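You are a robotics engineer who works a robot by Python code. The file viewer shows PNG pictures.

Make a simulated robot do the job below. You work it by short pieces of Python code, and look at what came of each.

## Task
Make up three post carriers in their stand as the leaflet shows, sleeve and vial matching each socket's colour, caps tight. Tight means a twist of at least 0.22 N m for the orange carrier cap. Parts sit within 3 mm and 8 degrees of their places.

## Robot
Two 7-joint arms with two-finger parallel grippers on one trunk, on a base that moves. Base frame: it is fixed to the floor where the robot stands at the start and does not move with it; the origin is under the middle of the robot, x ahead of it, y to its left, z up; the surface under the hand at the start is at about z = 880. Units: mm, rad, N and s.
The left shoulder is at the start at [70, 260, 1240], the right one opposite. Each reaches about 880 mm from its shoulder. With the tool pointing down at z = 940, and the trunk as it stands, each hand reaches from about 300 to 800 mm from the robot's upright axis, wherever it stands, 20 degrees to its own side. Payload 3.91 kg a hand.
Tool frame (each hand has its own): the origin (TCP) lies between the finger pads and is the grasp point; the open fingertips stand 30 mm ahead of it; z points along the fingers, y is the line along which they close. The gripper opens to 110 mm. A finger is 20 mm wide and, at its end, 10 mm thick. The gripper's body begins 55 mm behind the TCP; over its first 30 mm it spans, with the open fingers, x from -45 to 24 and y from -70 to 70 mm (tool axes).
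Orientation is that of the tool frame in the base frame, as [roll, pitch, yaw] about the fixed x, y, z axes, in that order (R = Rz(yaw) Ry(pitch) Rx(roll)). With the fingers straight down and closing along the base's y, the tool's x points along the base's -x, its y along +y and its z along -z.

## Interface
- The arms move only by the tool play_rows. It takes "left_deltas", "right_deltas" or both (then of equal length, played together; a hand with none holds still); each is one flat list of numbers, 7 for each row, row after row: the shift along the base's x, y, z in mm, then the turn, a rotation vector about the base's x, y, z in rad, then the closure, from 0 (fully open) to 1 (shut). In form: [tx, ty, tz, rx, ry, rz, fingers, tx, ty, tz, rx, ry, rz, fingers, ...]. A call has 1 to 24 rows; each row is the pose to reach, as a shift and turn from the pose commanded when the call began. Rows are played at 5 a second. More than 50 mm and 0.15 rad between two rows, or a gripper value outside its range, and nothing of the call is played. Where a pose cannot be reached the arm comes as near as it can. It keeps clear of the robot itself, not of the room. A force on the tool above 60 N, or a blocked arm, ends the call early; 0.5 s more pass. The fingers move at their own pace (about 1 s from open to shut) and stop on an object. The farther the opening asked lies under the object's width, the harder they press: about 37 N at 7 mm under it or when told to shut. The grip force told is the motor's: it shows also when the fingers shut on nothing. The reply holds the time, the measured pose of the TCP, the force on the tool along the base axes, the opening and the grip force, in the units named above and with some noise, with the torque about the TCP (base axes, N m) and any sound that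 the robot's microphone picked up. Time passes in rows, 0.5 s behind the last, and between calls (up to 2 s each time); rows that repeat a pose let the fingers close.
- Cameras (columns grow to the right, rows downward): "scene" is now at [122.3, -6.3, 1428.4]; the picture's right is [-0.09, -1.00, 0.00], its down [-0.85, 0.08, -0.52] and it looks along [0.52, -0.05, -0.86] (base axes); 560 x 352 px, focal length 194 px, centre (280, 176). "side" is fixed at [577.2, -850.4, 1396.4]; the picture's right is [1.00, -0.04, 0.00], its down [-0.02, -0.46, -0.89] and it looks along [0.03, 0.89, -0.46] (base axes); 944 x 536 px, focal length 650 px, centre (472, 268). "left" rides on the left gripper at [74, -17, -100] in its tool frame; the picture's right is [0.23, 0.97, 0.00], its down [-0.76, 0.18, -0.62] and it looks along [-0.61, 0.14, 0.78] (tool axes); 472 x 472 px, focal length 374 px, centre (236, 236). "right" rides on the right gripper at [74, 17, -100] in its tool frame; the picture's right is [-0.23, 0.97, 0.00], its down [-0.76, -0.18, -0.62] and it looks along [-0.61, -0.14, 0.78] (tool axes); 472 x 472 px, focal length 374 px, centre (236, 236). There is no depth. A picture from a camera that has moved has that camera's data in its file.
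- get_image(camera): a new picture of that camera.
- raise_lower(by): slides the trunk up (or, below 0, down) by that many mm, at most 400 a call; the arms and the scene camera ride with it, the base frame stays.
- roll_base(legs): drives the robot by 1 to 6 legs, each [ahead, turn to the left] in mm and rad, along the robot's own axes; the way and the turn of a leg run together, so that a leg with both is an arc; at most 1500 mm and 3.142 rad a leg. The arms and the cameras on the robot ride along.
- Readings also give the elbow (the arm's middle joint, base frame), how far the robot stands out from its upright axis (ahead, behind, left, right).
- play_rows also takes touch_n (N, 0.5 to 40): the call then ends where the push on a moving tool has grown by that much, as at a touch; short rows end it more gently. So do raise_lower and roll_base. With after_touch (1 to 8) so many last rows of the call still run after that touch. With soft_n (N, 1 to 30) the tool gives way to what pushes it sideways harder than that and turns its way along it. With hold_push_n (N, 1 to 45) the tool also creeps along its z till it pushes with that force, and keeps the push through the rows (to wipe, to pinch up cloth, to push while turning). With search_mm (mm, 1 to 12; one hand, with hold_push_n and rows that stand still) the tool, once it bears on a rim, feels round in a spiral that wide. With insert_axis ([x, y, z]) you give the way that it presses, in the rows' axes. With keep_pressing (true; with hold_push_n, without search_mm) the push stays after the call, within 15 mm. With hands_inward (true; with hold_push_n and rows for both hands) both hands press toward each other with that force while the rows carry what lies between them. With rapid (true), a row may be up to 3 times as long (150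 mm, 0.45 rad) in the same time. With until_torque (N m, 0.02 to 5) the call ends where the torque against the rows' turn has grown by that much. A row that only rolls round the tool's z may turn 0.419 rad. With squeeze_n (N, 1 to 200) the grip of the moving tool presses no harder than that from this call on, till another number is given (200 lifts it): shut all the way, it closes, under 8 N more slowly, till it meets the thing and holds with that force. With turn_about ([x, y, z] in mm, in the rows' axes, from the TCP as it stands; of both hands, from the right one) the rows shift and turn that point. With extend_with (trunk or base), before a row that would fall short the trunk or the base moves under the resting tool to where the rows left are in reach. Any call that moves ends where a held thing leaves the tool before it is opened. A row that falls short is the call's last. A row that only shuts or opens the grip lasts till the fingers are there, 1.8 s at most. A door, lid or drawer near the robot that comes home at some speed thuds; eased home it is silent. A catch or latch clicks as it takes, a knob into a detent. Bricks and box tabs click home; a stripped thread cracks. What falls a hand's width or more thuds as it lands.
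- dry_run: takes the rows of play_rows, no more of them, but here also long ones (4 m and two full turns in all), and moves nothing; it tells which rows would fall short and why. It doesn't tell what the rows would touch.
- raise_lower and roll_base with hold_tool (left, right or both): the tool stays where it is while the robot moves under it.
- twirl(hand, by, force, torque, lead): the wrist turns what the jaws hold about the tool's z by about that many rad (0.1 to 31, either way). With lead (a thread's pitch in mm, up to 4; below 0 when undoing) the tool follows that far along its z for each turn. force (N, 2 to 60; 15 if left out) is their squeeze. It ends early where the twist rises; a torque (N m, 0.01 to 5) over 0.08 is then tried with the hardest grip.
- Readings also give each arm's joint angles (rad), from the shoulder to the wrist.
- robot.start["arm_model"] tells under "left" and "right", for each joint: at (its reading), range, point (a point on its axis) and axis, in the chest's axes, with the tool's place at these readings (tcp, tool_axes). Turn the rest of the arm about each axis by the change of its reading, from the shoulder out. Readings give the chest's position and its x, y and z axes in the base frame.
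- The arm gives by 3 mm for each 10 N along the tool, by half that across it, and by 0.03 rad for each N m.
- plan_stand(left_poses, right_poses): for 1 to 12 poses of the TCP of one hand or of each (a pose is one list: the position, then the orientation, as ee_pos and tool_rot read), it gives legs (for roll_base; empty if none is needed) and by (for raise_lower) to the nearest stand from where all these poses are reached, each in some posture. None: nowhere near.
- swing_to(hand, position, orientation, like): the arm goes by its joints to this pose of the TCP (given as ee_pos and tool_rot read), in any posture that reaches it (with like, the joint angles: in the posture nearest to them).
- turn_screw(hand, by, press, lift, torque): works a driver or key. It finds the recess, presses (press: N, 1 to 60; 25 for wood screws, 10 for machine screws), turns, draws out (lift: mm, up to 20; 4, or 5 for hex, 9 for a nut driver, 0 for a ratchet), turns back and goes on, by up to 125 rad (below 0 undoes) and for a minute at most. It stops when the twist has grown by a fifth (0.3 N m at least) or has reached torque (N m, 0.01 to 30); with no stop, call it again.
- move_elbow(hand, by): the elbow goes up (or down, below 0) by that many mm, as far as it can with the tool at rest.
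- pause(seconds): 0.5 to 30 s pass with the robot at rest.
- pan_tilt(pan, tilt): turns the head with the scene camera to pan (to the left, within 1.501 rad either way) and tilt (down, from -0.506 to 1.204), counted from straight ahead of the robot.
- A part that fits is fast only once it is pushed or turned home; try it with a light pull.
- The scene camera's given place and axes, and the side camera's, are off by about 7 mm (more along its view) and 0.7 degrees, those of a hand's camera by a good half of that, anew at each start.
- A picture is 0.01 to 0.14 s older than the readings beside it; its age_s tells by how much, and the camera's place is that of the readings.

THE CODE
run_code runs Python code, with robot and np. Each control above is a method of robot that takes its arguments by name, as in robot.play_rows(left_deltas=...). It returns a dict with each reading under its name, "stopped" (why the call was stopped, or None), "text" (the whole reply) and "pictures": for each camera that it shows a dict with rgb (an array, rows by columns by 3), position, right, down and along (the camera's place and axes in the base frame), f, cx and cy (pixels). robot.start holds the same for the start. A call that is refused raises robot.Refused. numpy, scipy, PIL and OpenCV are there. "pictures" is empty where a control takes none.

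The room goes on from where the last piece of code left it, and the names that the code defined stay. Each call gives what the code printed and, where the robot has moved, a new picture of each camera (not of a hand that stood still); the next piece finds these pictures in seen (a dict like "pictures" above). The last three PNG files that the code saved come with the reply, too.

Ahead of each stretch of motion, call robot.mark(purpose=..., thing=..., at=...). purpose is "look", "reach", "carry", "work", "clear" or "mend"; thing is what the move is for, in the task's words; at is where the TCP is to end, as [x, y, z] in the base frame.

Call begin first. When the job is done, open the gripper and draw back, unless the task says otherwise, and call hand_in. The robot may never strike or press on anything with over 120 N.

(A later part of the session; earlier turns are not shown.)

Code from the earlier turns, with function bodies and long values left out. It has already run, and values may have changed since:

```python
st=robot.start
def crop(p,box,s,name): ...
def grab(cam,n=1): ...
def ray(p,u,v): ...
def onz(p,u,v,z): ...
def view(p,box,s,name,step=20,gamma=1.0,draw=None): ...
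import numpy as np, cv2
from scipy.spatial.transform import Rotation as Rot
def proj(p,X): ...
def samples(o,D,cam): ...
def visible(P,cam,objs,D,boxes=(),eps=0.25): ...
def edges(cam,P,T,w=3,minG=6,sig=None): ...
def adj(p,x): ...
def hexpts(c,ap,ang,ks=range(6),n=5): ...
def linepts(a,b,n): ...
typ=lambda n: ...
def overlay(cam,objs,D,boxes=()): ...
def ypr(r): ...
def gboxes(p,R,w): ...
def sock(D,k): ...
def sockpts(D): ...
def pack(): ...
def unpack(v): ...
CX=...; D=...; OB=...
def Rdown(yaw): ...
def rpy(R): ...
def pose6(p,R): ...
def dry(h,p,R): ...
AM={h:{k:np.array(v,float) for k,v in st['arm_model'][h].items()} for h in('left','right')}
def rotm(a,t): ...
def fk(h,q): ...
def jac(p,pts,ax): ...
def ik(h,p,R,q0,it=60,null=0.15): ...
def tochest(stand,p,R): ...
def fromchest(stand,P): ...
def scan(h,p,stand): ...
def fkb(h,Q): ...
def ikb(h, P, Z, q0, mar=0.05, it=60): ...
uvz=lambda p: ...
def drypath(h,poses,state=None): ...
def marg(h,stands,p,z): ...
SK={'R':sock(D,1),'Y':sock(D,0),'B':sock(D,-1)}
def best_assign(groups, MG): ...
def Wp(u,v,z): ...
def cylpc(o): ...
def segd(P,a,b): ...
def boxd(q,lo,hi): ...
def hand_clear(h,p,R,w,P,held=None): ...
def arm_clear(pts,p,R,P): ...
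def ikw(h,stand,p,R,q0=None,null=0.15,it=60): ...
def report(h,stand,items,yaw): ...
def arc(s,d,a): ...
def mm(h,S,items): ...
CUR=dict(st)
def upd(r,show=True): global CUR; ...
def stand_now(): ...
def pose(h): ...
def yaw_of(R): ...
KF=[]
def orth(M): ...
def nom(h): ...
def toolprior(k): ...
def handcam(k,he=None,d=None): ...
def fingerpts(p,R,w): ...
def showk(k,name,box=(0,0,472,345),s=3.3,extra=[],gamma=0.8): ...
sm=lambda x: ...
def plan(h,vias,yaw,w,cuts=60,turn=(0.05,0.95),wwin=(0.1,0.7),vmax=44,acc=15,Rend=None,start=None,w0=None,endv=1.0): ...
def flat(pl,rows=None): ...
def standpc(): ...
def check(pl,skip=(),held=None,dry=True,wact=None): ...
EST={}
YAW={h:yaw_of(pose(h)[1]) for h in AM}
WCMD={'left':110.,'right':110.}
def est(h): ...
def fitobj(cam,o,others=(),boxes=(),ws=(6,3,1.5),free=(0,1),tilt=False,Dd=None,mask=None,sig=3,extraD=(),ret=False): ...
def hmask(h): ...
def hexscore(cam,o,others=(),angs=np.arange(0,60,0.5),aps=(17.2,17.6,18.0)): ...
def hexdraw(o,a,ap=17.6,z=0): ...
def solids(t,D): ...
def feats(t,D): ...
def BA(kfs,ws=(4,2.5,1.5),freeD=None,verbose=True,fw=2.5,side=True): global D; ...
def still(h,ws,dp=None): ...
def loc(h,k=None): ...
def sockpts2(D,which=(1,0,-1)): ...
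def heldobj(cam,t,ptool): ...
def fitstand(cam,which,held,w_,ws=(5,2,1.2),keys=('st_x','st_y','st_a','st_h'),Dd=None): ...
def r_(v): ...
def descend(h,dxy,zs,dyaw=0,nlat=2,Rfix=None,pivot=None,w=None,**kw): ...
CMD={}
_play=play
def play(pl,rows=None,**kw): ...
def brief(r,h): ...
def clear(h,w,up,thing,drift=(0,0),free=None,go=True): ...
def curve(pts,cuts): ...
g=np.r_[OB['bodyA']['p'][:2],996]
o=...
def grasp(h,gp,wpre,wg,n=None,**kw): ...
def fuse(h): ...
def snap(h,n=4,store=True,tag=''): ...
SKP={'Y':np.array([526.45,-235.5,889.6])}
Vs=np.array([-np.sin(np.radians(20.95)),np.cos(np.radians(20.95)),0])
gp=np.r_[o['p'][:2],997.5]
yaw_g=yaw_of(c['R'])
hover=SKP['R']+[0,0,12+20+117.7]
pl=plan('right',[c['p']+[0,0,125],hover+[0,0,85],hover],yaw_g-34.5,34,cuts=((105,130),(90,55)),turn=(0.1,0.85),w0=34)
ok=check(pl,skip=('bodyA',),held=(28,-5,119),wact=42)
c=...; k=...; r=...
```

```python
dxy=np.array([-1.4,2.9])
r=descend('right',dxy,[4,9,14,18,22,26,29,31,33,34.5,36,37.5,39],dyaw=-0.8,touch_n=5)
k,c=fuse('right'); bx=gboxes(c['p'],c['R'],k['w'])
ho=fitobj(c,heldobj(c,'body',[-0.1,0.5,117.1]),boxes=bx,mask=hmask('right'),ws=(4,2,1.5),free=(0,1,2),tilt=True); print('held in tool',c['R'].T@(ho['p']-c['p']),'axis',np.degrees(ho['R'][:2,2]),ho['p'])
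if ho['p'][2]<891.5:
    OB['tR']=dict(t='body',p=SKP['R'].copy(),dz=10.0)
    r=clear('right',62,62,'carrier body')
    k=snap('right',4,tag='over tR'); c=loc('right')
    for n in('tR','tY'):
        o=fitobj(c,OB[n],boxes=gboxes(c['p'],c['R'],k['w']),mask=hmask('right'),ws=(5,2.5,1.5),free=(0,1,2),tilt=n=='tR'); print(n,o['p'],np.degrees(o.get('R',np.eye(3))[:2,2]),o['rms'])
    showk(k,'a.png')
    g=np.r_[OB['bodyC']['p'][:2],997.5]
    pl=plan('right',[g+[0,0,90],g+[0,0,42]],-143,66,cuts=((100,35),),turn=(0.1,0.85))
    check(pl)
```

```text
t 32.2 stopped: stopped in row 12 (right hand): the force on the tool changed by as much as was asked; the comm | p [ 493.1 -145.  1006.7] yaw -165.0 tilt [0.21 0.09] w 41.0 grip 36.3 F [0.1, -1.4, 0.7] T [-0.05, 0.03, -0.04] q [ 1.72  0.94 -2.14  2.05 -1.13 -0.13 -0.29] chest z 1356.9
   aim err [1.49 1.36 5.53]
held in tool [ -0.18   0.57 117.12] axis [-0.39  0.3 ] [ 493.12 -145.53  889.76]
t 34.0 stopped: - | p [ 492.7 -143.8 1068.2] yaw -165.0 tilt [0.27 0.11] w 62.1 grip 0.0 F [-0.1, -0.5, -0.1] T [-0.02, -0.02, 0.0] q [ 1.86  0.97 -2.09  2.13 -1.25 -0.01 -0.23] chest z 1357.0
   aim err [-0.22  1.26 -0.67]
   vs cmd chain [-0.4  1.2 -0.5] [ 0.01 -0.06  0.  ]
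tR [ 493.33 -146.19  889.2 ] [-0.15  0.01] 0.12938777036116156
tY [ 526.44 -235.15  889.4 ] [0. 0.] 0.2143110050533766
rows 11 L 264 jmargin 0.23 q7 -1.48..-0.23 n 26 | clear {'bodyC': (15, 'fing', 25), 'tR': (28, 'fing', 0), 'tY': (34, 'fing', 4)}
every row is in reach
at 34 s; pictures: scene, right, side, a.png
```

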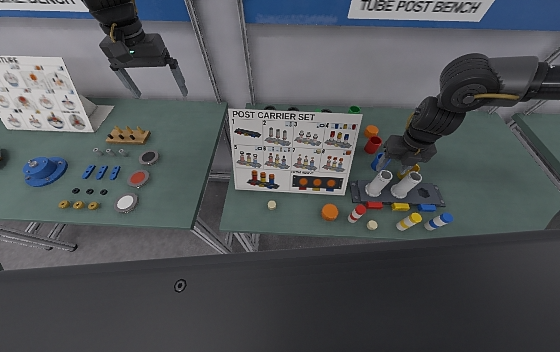

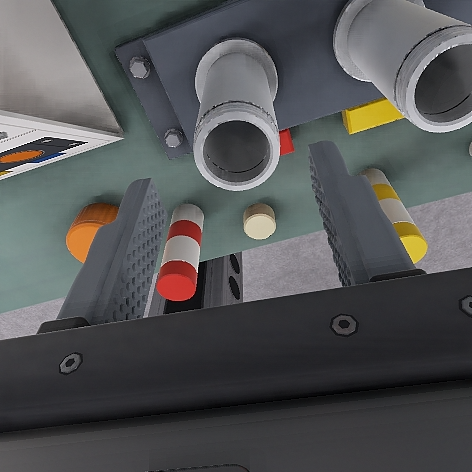

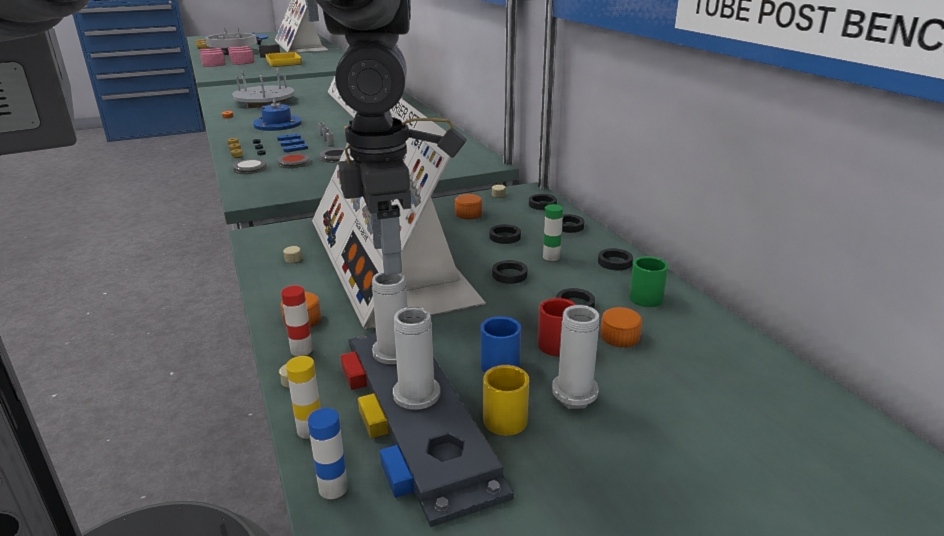

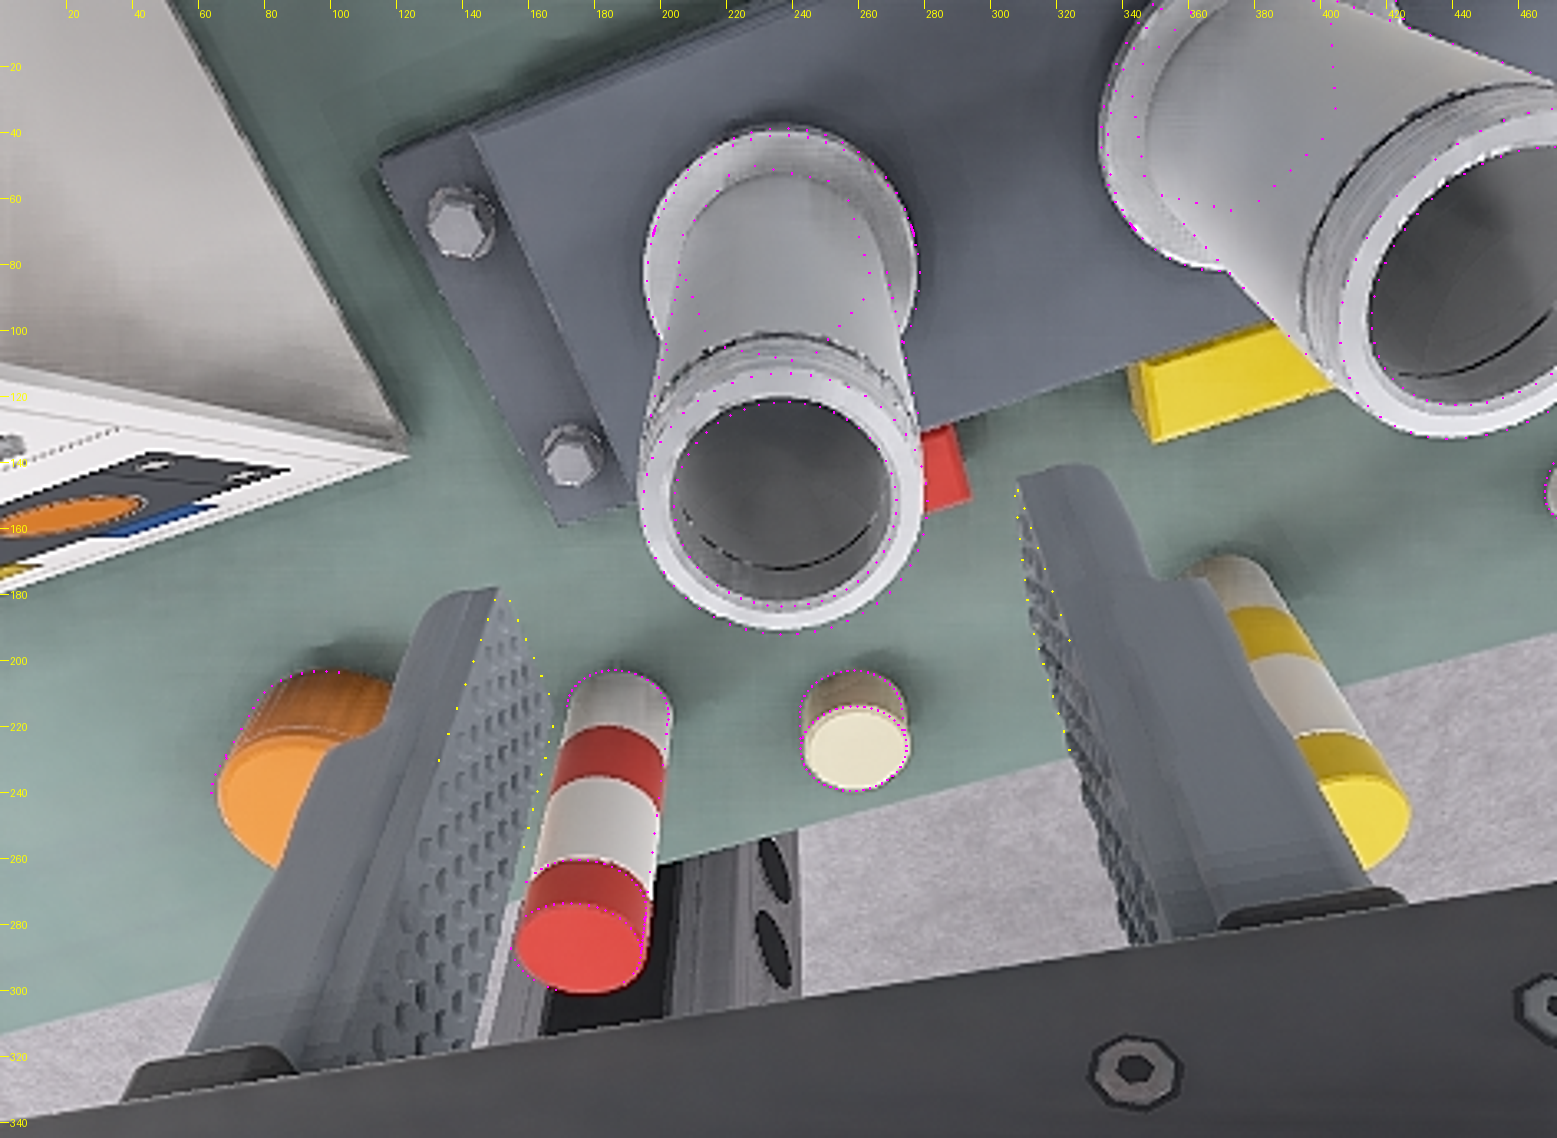

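```python
OB['tR']['p']=np.array([493.0,-146.4,889.5])
g=np.r_[OB['bodyC']['p'][:2],997.5]
pl=plan('right',[g+[0,0,88],g+[0,0,42]],-180,66,cuts=((110,35),),turn=(0.1,0.85))
if check(pl)>8:
    robot.mark(purpose='reach',thing='carrier body',at=g.tolist())
    r=play(pl); k=snap('right',4,tag='hover bodyC'); c=loc('right'); showk(k,'a.png')
    o=fitobj(c,OB['bodyC'],boxes=gboxes(c['p'],c['R'],k['w']),mask=hmask('right'),ws=(8,4,2),free=(0,1,2)); print(o,c['R'].T@(o['p']-c['p']))
    sd=adj(grab('side',4),CX['side']); os_=fitobj(sd,OB['bodyC'],ws=(2,1.5)); a,s=hexscore(sd,os_,aps=(17.6,18,18.4)); print([(a[x.argmax()],x.max().round(1)) for x in s])
```

```text
rows 11 L 262 jmargin 0.23 q7 -0.84..-0.23 n 26 | clear {'bodyC': (15, 'fing', 25), 'tR': (29, 'fing', 1), 'tY': (34, 'fing', 4)}
every row is in reach
t 36.7 stopped: - | p [ 717.1 -223.4 1039.6] yaw -179.9 tilt [ 0.06 -0.03] w 66.1 grip 0.0 F [-0.1, -0.1, 0.3] T [-0.03, 0.02, 0.03] q [ 1.7   0.78 -2.19  0.96 -1.17  0.37 -0.86] chest z 1357.3
   aim err [-1.06 -0.93  0.1 ]
   vs cmd chain [-0.58 -0.59 -0.26] [-0.04 -0.09  0.02]
{'t': 'body', 'p': array([ 717.73, -224.27,  879.91]), 'n': 189, 'rms': 0.11813499530414157} [  0.29   0.96 159.76]
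[(np.float64(0.0), np.float64(20.7)), (np.float64(1.0), np.float64(19.5)), (np.float64(0.0), np.float64(16.5))]
at 37 s; pictures: scene, right, side, a.png
```

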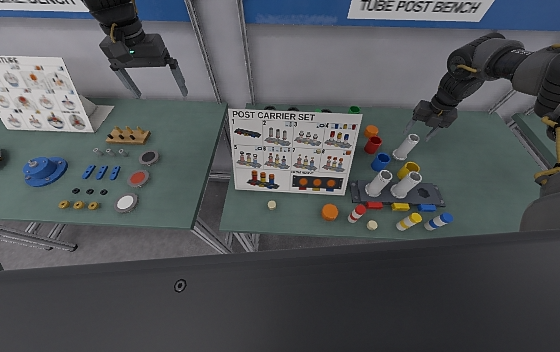

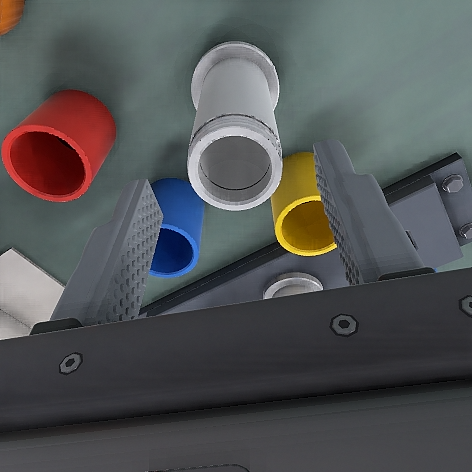

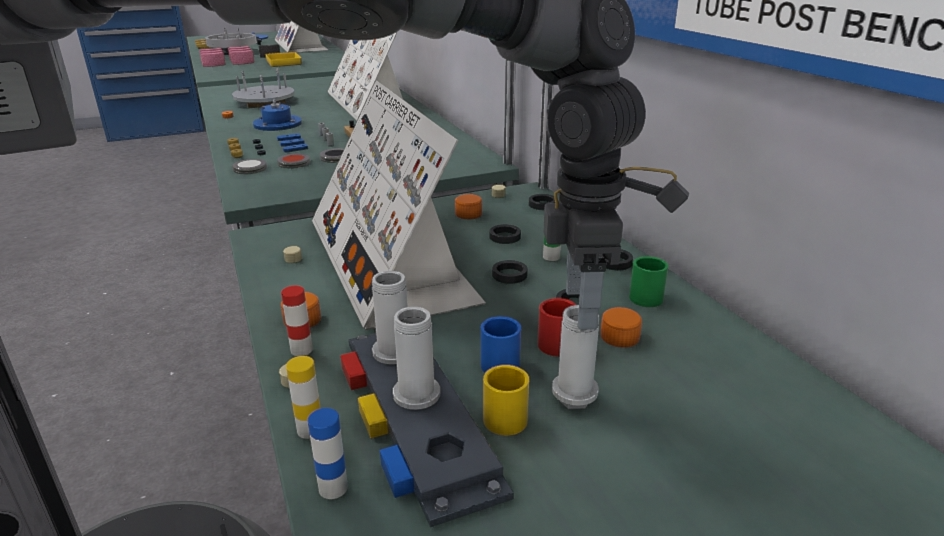

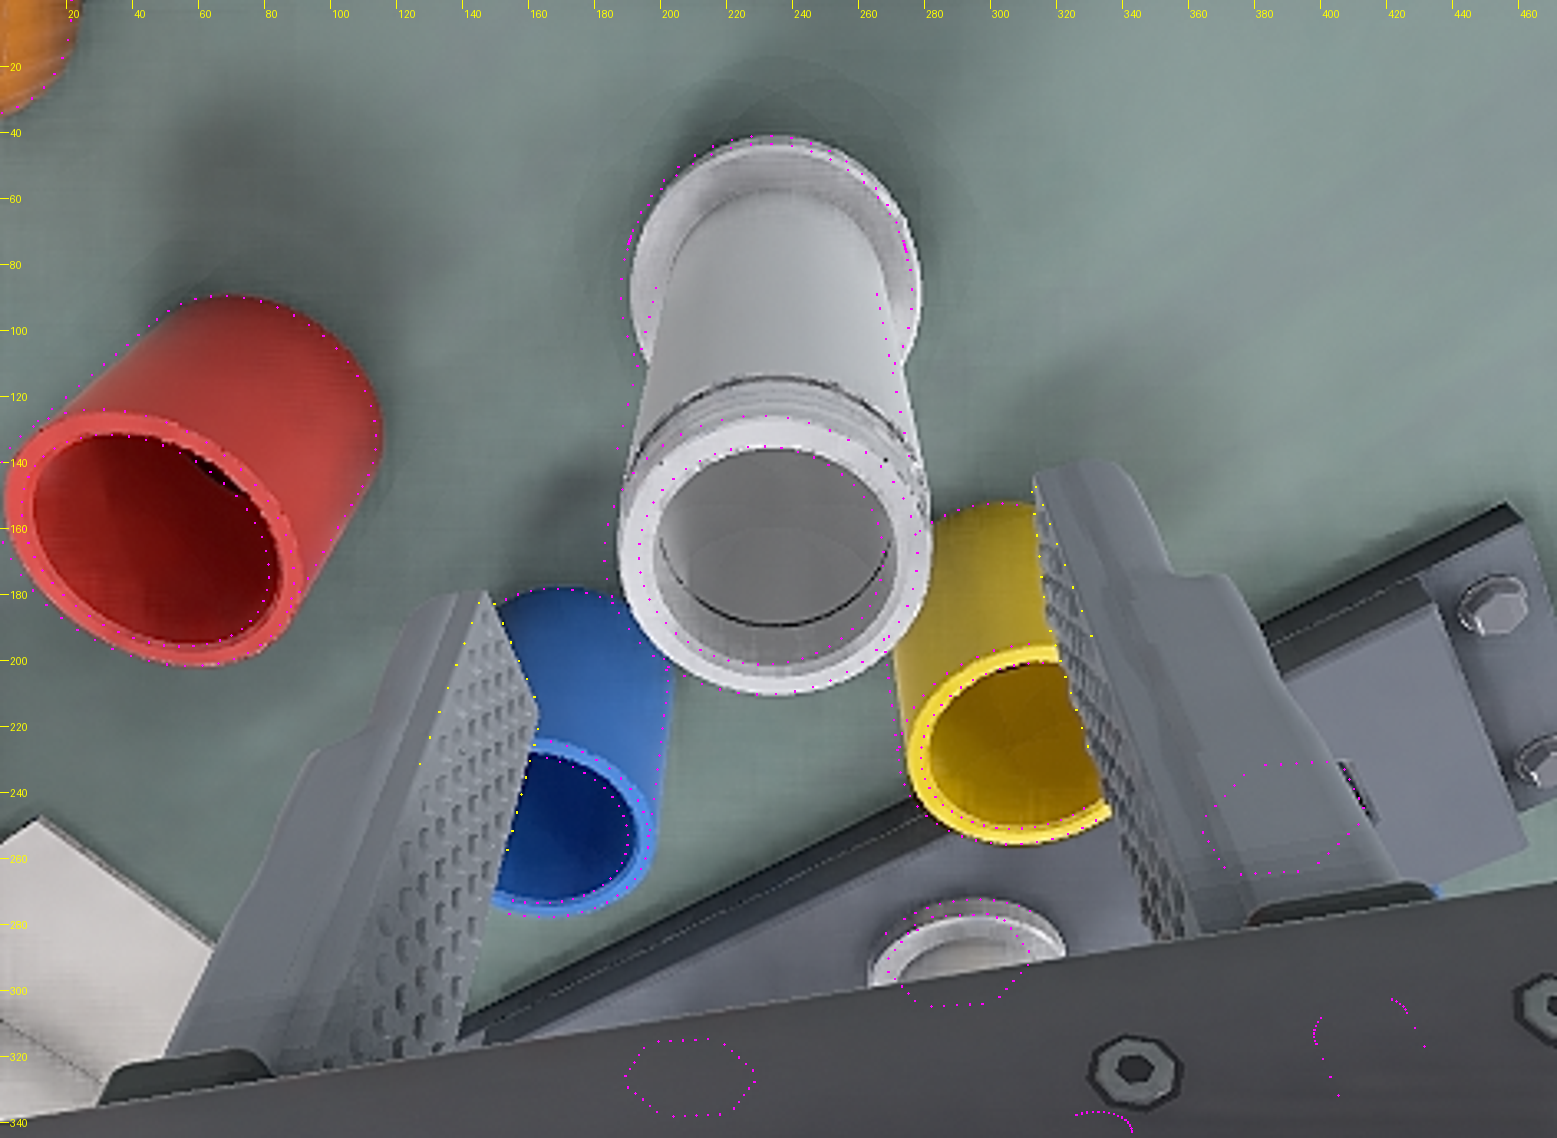

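```python
gp=np.r_[o['p'][:2],997.5]
r=grasp('right',gp,56,34)
k,c=fuse('right'); yaw_g=yaw_of(c['R']); yaw_g=yaw_g-360 if yaw_g>0 else yaw_g
hover=SKP['B']+[0,0,12+16+117.5]
pl=plan('right',[c['p']+[0,0,105],hover+[0,0,65],hover],yaw_g+20.7,34,cuts=((60,50),(60,40)),turn=(0.15,0.85),w0=34)
ok=check(pl,skip=('bodyC',),held=(28,-5,119),wact=42)
if ok>8 and 38<r['right_width']<44:
    robot.mark(purpose='carry',thing='carrier body',at=(hover-[0,0,28]).tolist())
    r=play(pl); HELD=OB.pop('bodyC')
    k=snap('right',4,tag='hover B'); c=loc('right'); bx=gboxes(c['p'],c['R'],k['w'])
    ho=fitobj(c,heldobj(c,'body',[0.3,0,117.5]),boxes=bx,mask=hmask('right'),ws=(6,3,1.5),free=(0,1,2),tilt=True); print('held in tool',c['R'].T@(ho['p']-c['p']),'axis',np.degrees(ho['R'][:2,2]),ho['p'],ho['rms'])
    k['held']=dict(t='body',p=c['R'].T@(ho['p']-c['p']))
    oy=fitobj(c,OB['tY'],others=[ho],boxes=bx,mask=hmask('right'),ws=(5,2.5,1.5)); print('tY',oy['p'],oy['n'],oy['rms'],OB['tY']['p'],'dxy',oy['p']-95*Vs-ho['p'])
    showk(k,'a.png',extra=overlay(c,[ho],D,bx))
    sd=adj(grab('side',6),CX['side'])
    os_=fitobj(sd,dict(t='body',p=ho['p']),boxes=bx,free=(0,2),ws=(2.5,1.5)); print(os_,SK['B'])
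    a,s=hexscore(sd,os_,aps=(17.6,18,18.4)); print([(a[x.argmax()],x.max().round(1)) for x in s])
    view(sd,(412,405,478,468),18,'b.png',gamma=0.7,step=5,draw=[hexdraw(os_,a[s.max(0).argmax()],18)]+overlay(sd,[os_],D))
```

```text
t 39.7 stopped: - | p [ 716.7 -222.8  998.7] yaw -179.8 tilt [-0.06 -0.03] w 41.2 grip 36.3 F [-0.3, 0.3, -0.2] T [-0.02, -0.01, -0.04] q [ 1.6   0.75 -2.18  0.9  -1.09  0.37 -0.86] chest z 1357.3
   aim err [-1.03  1.47  1.2 ]
   vs cmd chain [-1.39  0.97  1.01] [-0.04 -0.    0.13]
rows 14 L 318 jmargin 0.11 q7 -1.03..-0.86 n 31 | clear {'stand': (16, 'held', 30), 'slY': (37, 'held', 7), 'tY': (40, 'held', 30)}
every row is in reach
t 42.8 stopped: - | p [ 559.7 -326.2 1034.9] yaw -159.7 tilt [-0.09  0.07] w 41.2 grip 36.2 F [0.8, 0.1, -1.0] T [0.01, 0.02, 0.01] q [ 1.92  1.33 -2.23  1.76 -1.24  0.02 -1.02] chest z 1356.7
   aim err [-0.72 -1.98 -0.2 ]
   vs cmd chain [-1.46 -1.19  0.12] [ 0.01  0.11 -0.4 ]
held in tool [  0.23  -0.03 117.41] axis [-0.   -0.02] [ 560.36 -325.88  917.69] 0.11215014311530108
tY [ 525.93 -236.16  889.43] 152 0.146245153066547 [ 526.34 -235.56  889.43] dxy [ -0.46   1.   -28.26]
{'t': 'body', 'p': array([ 561.44, -325.88,  919.71]), 'n': 99, 'rms': 0.12356525369613984} [ 561.44 -322.08  900.05]
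[(np.float64(19.0), np.float64(39.7)), (np.float64(20.0), np.float64(37.0)), (np.float64(20.5), np.float64(30.6))]
at 43 s; pictures: scene, right, side, a.png, b.png
```

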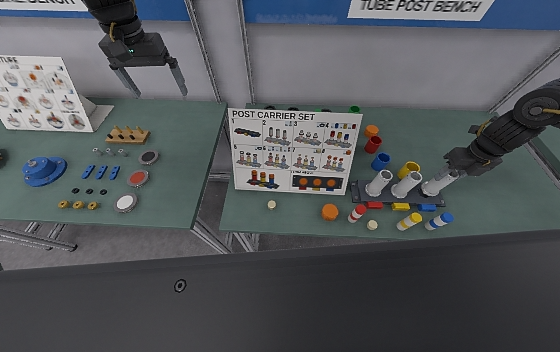

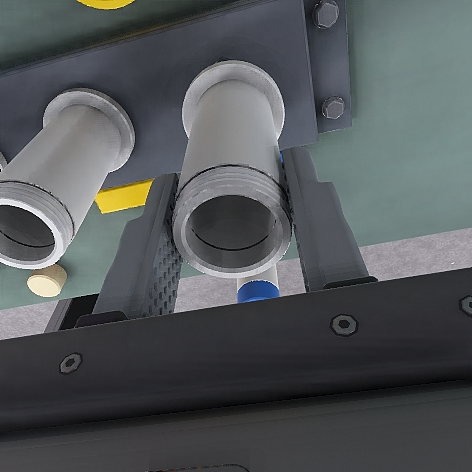

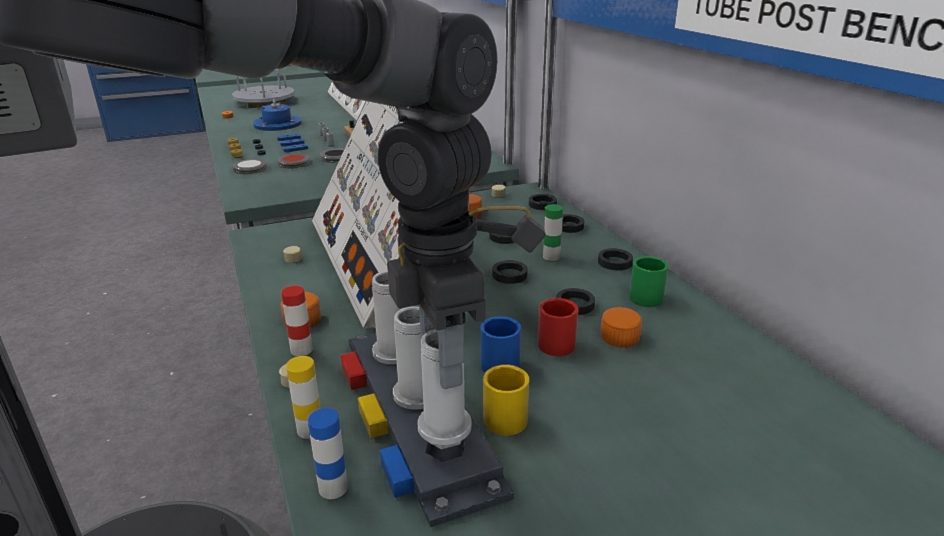

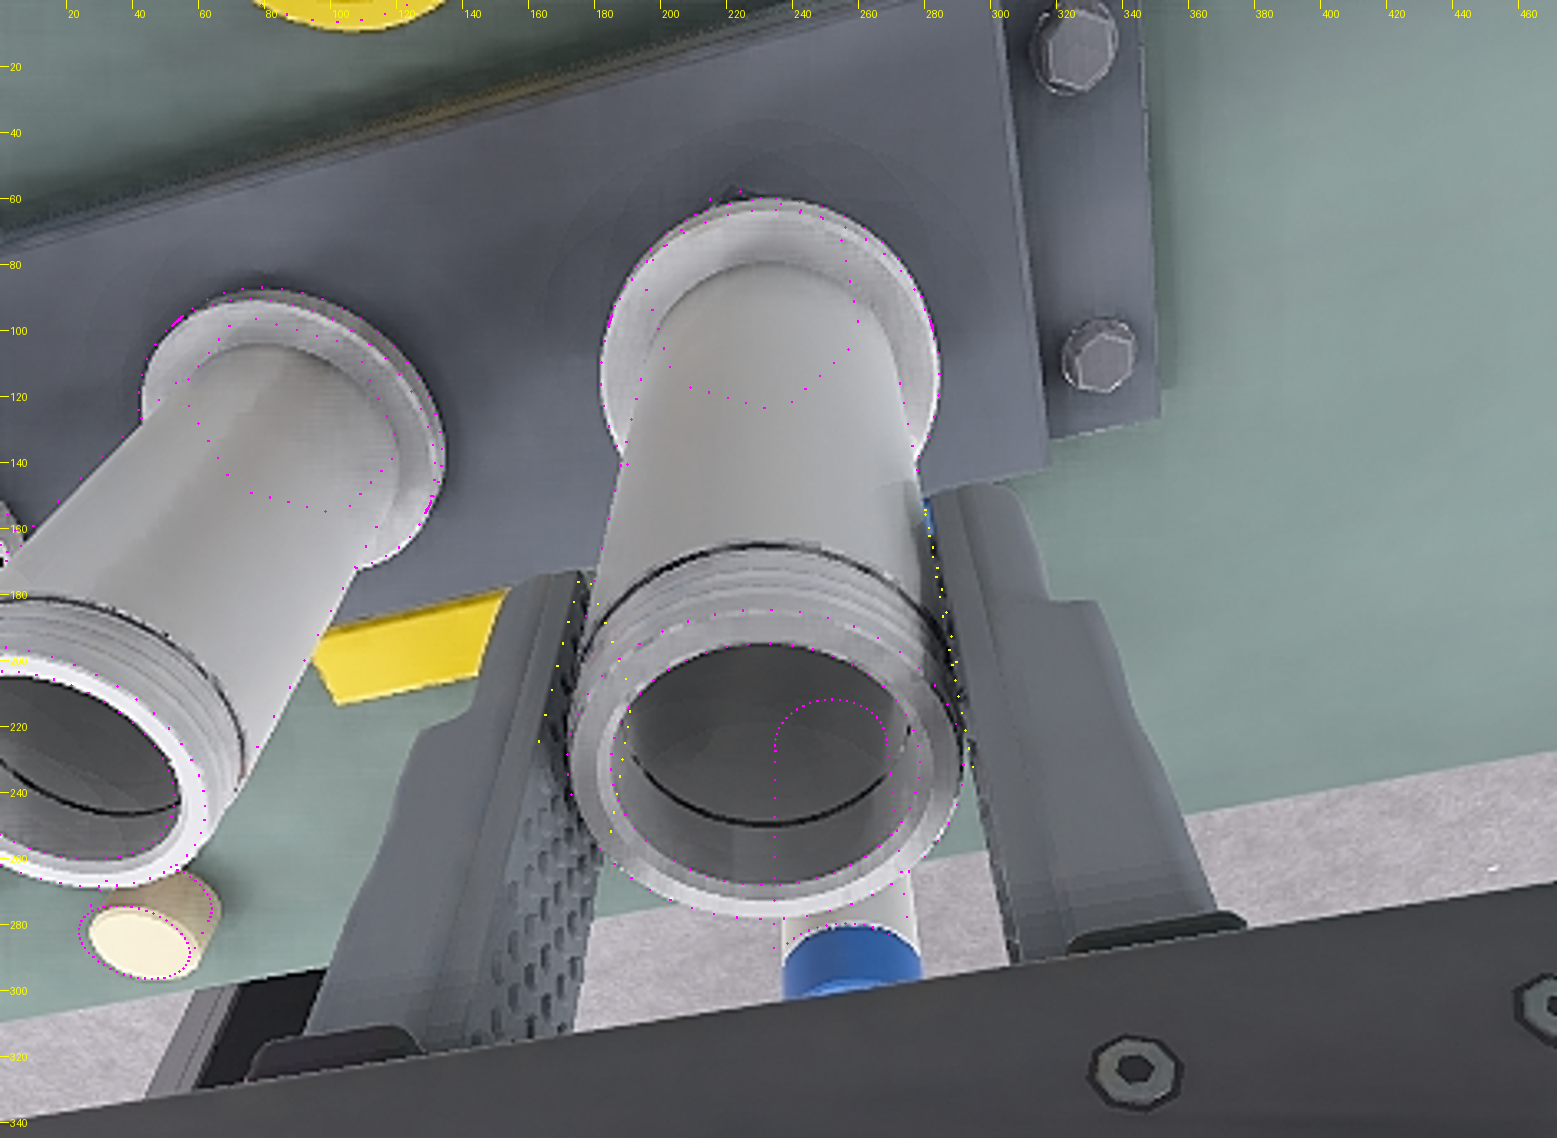

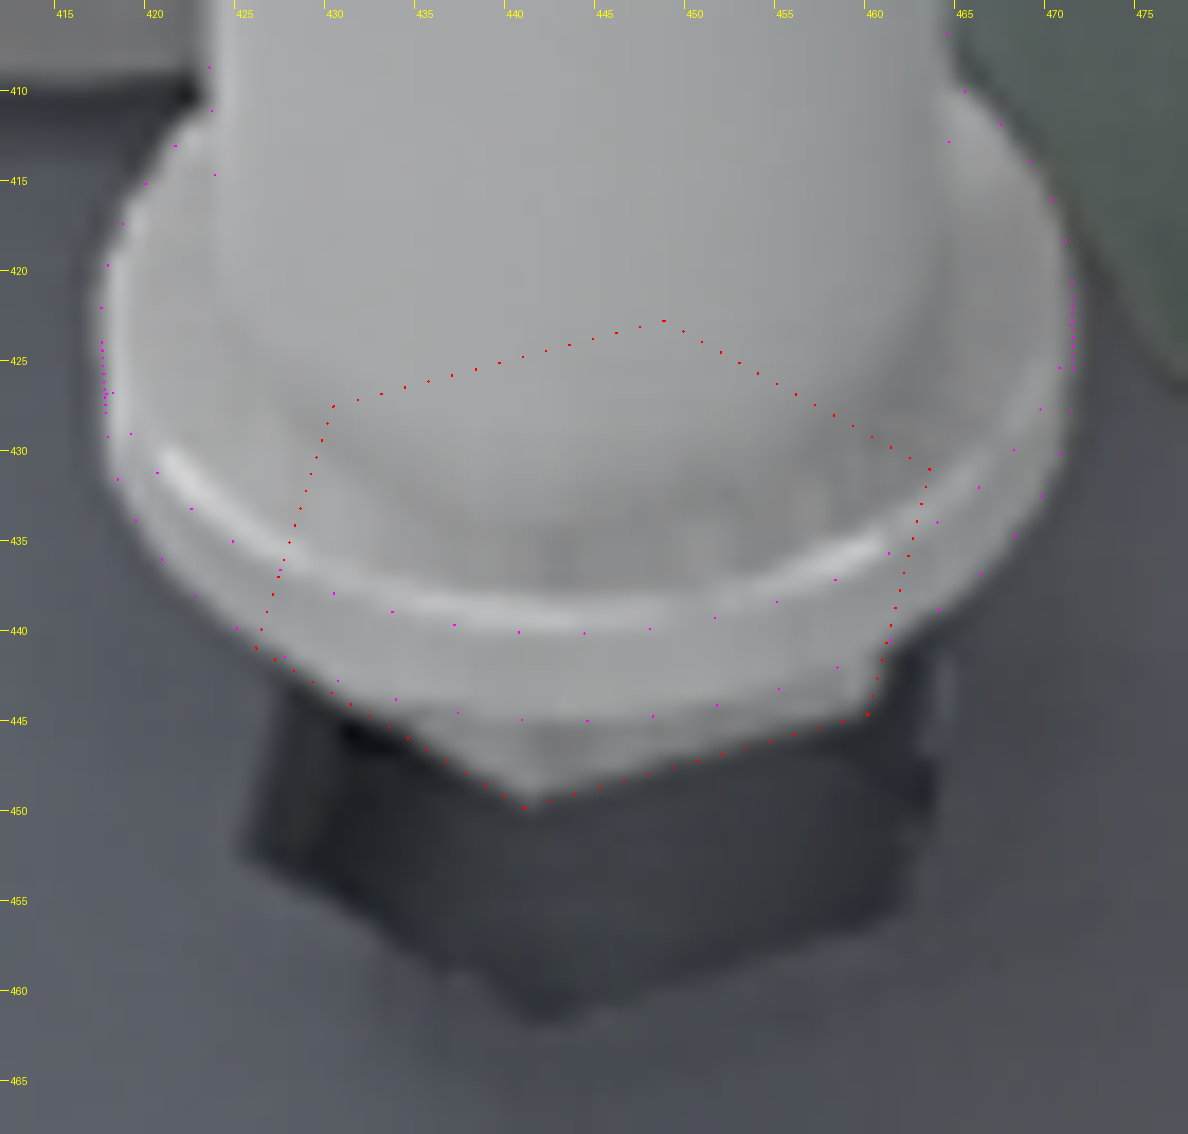

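```python
r=descend('right',[-0.2,1.2],[4,9,14,18,22,25,27,28.5,30,31.5,33],dyaw=0.9,touch_n=5)
k,c=fuse('right'); bx=gboxes(c['p'],c['R'],k['w'])
ho=fitobj(c,heldobj(c,'body',[0.2,0,117.4]),boxes=bx,mask=hmask('right'),ws=(4,2,1.5),free=(0,1,2),tilt=True); print('held in tool',c['R'].T@(ho['p']-c['p']),'axis',np.degrees(ho['R'][:2,2]),ho['p'])
if ho['p'][2]<891.5:
    OB['tB']=dict(t='body',p=SKP['B'].copy(),dz=10.0)
    r=clear('right',62,75,'carrier body')
    k=snap('right',4,tag='over tB'); c=loc('right')
    for n in('tB','tY'):
        o=fitobj(c,OB[n],boxes=gboxes(c['p'],c['R'],k['w']),mask=hmask('right'),ws=(5,2.5,1.5),free=(0,1,2),tilt=n=='tB'); print(n,o['p'],np.degrees(o.get('R',np.eye(3))[:2,2]),o['rms'])
    showk(k,'a.png')
```

```text
t 45.5 stopped: stopped in row 11 (right hand): the force on the tool changed by as much as was asked; the comm | p [ 559.2 -325.  1007.1] yaw -158.7 tilt [-0.14  0.04] w 41.2 grip 36.5 F [0.5, -0.3, -0.6] T [-0.06, -0.03, 0.0] q [ 1.83  1.31 -2.24  1.74 -1.15  0.   -1.04] chest z 1356.6
   aim err [-1.09 -0.15  5.  ]
held in tool [  0.18  -0.03 117.43] axis [0.01 0.01] [ 559.96 -324.03  889.52]
t 47.3 stopped: - | p [ 559.8 -323.5 1083.6] yaw -158.7 tilt [-0.14  0.04] w 62.4 grip 0.1 F [0.1, 0.3, -0.4] T [0.02, 0.02, -0.01] q [ 2.    1.35 -2.14  1.8  -1.41  0.06 -1.02] chest z 1356.7
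   aim err [-0.33  0.63  1.65]
   vs cmd chain [0.6 1.5 1.5] [-0. -0.  0.]
tB [ 560.1  -323.82  889.88] [-0.14  0.02] 0.13236976873668863
tY [ 526.1  -235.8   890.14] [0. 0.] 0.11570719749146333
at 47 s; pictures: scene, right, side, a.png
```

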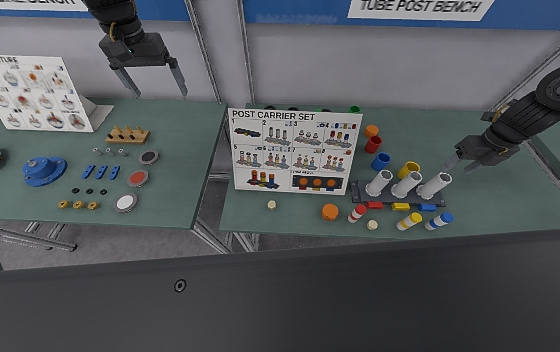

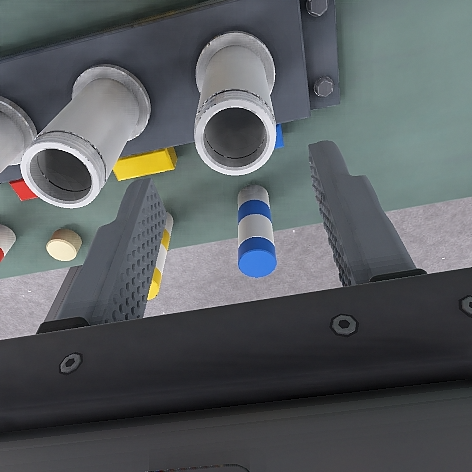

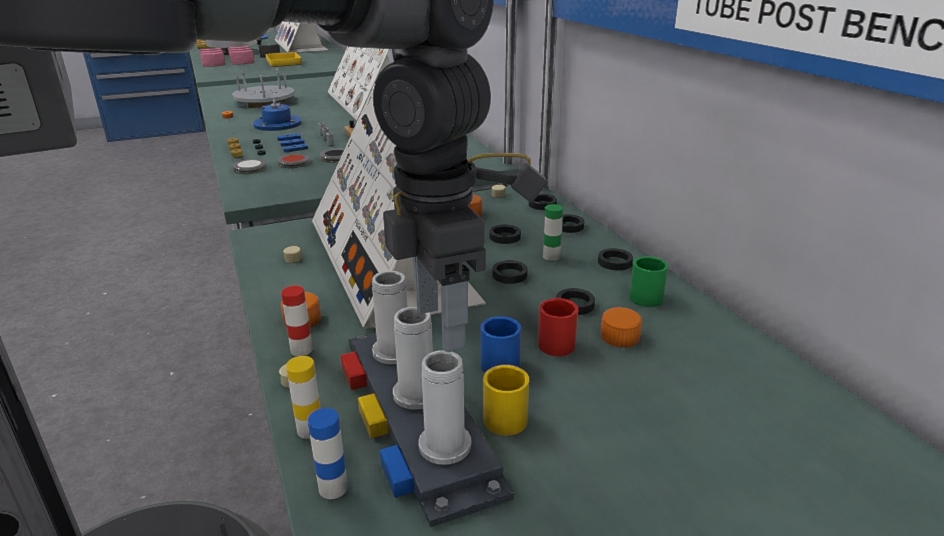

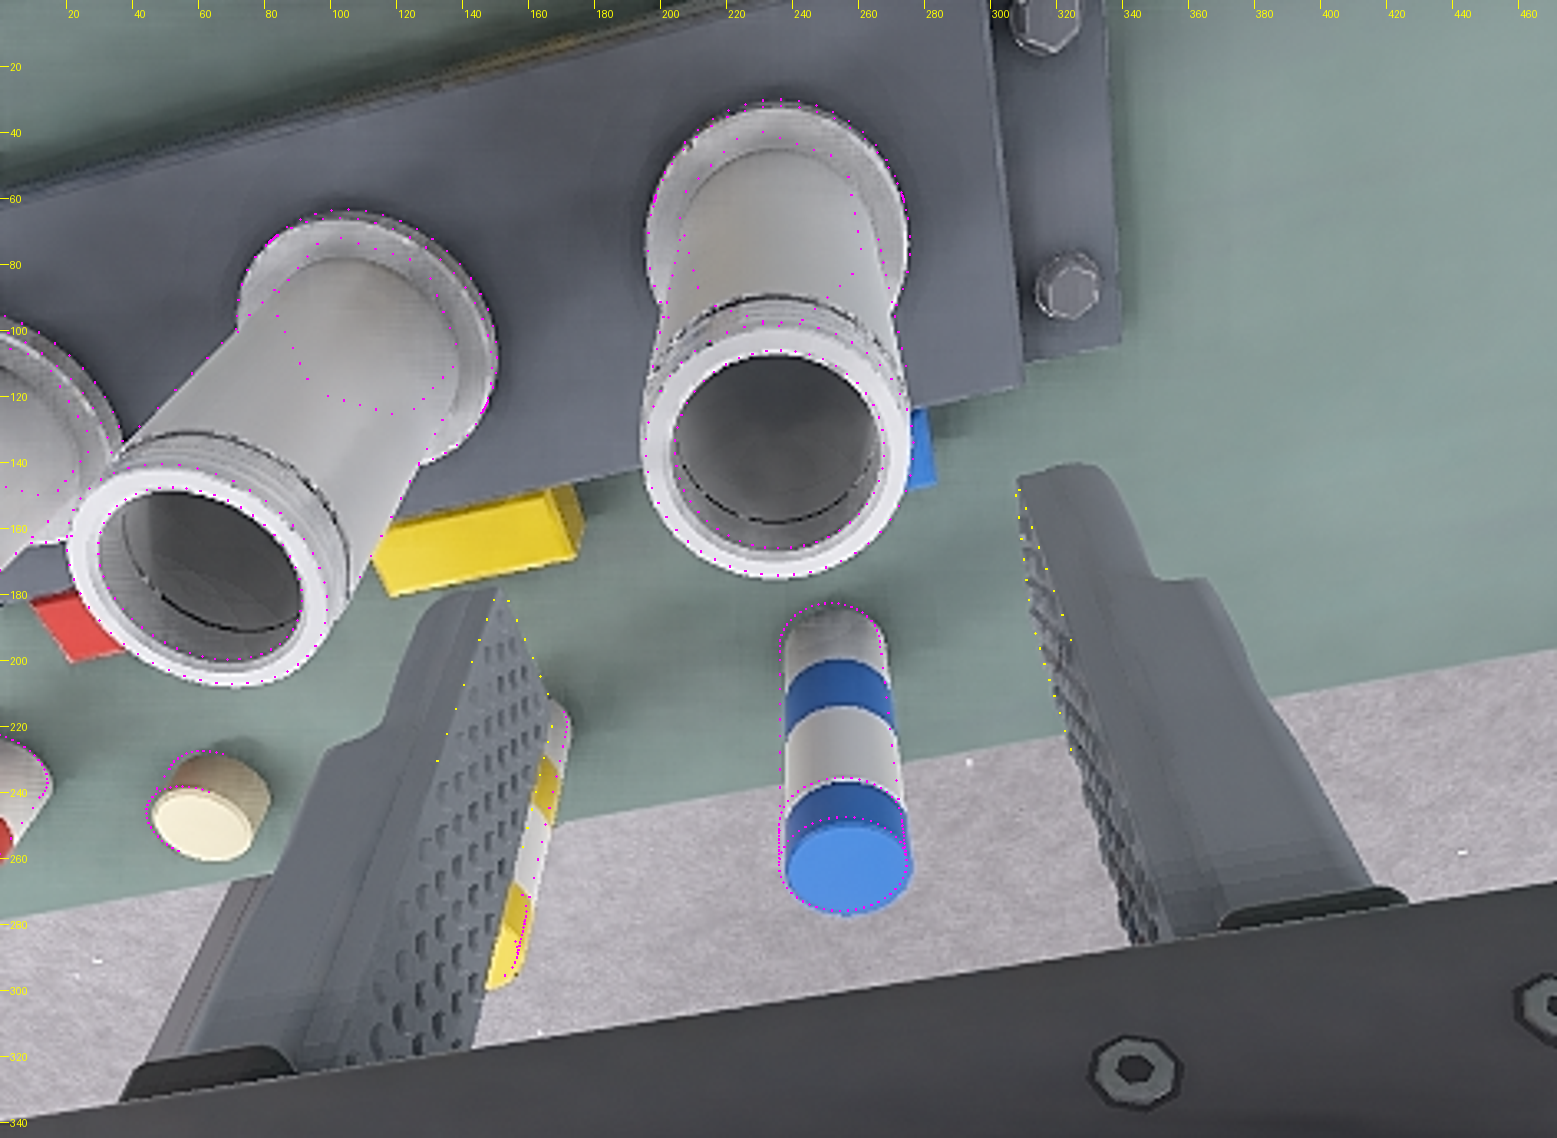

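```python
OB['tB']['p']=np.array([560.2,-323.9,889.6])
for kk in KF:
    for n in('tR','tY','tB'):
        if n in kk['objs']: kk['objs'][n]['p']=OB[n]['p'].copy(); kk['objs'][n]['dz']=10.0
BA(KF,ws=(4,2.5,1.5),freeD=[x for x in D if x not in('s_a','b_ap','s_ao','s_ai','s_ch')])
s0=stand_now(); print(s0, arc(s0,153,np.radians(-59)))
Fs=arc(s0,153,np.radians(-59))[None]
il=['r1','r2','r3','r4','r5','r6','slR','slY','slB','R','Y','B','plugC']; ir=['vR','vY','vB','plugA','R','Y','B']
print(dict(zip(il,mm('left',Fs,il).ravel().round().tolist())),dict(zip(ir,mm('right',Fs,ir).ravel().round().tolist())))
```

```text
med 0.19341169479400544 side [-2.74 -2.32 -3.82] [0.09 0.36 0.19]
left [ 1.84 -2.86  1.35] [0.04 0.32 0.32] +- [0.39 0.39 0.73] [0.11 0.11 0.11]
right [ 2.44  2.27 -1.69] [ 0.04 -0.35 -0.09] +- [0.15 0.12 0.36] [0.03 0.03 0.05]
left start [-0.4  -0.48 -0.2 ] [-0.    0.03 -0.03]
right start [-0.83 -0.54 -0.02] [ 0.02 -0.04 -0.05]
right  [-0.98 -1.35  0.16] [-0.09 -0.04 -0.06]
right hover bodyB [ 0.08 -0.29  0.43] [-0.01 -0.05  0.03]
right at bodyB [-0.06  0.59 -0.74] [0.01 0.01 0.01]
right hover Y [-0.02  0.37 -0.59] [ 0.03 -0.01  0.07]
right over tY [-0.13  0.31  0.13] [-0.02 -0.05  0.01]
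right hover bodyA [ 0.96  0.19 -0.17] [-0.01 -0.06 -0.01]
right hover R [1.11 0.23 0.81] [0.06 0.01 0.09]
right over tR [ 0.02 -0.02  0.39] [-0.03  0.05 -0.02]
right hover bodyC [0.06 0.01 0.07] [ 0.03  0.05 -0.  ]
right hover B [0.13 0.69 0.24] [-0.03 -0.01 -0.09]
right over tB [ 0.11  0.33 -0.41] [-0.01 -0.03 -0.01]
{'ring_ri': 21.44, 'ring_ro': 29.51, 'ring_h': 12.0, 'sl_ri': 21.45, 'sl_ro': 25.99, 'sl_h': 59.89, 'cap_r': 27.09, 'cap_h': 30.74, 'plug_r': 14.77, 'plug_h': 17.11, 'v_r': 14.67, 'v_rc': 14.89, 'v_h': 93.84, 'v_ch': 14.41, 'b_rf': 28.0, 'b_z1': 13.38, 'b_z2': 19.77, 'b_ri': 15.68, 'b_ro': 21.0, 'b_h': 122.69, 'zt': 879.1, 'st_h': 20.37, 's_ap': 18.61, 'st_x': 526.68, 'st_y': -234.96, 'st_a': 0.37, 'st_d': 94.94, 's_a': 0.52, 'b_ap': 18.0, 'b_rt': 19.82, 's_ao': 20.15, 's_ai': 18.6, 's_ch': 1.4} 20.920511688916438
{'capA': (346.3, -23.1), 'capB': (806.2, -88.9), 'capC': (605.0, 368.5), 'plugA': (363.7, -172.0), 'plugB': (291.0, 178.0), 'plugC': (672.8, 467.7), 'r1': (666.0, 102.5), 'r2': (670.0, 253.4), 'r3': (797.0, 296.6), 'r4': (760.9, 409.6), 'r5': (851.6, 139.9), 'r6': (757.9, 1.0), 'slB': (632.0, -150.9), 'slG': (871.6, 15.0), 'slR': (713.2, -107.0), 'slY': (630.2, -258.5), 'vB': (444.0, -357.2), 'vG': (744.9, 162.8), 'vR': (361.5, -104.6), 'vY': (403.6, -267.4), 'tY': (526.2, -235.3), 'tR': (493.0, -146.2), 'tB': (560.1, -323.4)}
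(np.float64(-57.2), np.float64(-13.2), np.float64(0.48757504788638073), np.float64(1356.7)) [  89.07  -17.19   -0.54 1356.7 ]
{'r1': 166.0, 'r2': 173.0, 'r3': 98.0, 'r4': 101.0, 'r5': 49.0, 'r6': 111.0, 'slR': 114.0, 'slY': 69.0, 'slB': 147.0, 'R': 96.0, 'Y': 133.0, 'B': 39.0, 'plugC': 151.0} {'vR': 16.0, 'vY': 113.0, 'vB': 159.0, 'plugA': 93.0, 'R': 45.0, 'Y': 69.0, 'B': 66.0}
at 47 s; pictures: none, as the robot has not moved
```

```python
def roll(legs,**kw):
    y0=stand_now()[2]; r=upd(robot.roll_base(legs=[[float(a),float(b)] for a,b in legs],**kw),False); s=stand_now()
    for h in AM:
        EST.pop(h,None); CMD.pop(h,None); y=YAW[h]+np.degrees(s[2]-y0); YAW[h]=y+((yaw_of(pose(h)[1])-y+180)%360-180)
    print(r['clock'],r['stopped'],'stand',np.round(s[:2],1),np.degrees(s[2]).round(1),s[3],'L',CUR['left_ee_pos'],'R',CUR['right_ee_pos'],YAW); return r
YAW['left']=yaw_of(pose('left')[1])
robot.mark(purpose='reach',thing='black ring',at=[758,1,911])
r=roll([[151,np.radians(-59)]])
k=snap('left',4,tag='F start'); showk(k,'a.png')
```

```text
54.1 stopped in leg 1: the robot was blocked (the scanner: something stands in the base's way); the commanded pose is now the measured one stand [44.3 -1.5] -13.3 1356.0 L [672.8, 132.7, 1262.4] R [303.2, -640.2, 1082.4] {'left': np.float64(-13.269281616930435), 'right': np.float64(-199.88163549103956)}
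at 54 s; pictures: scene, right, left, side, a.png
```

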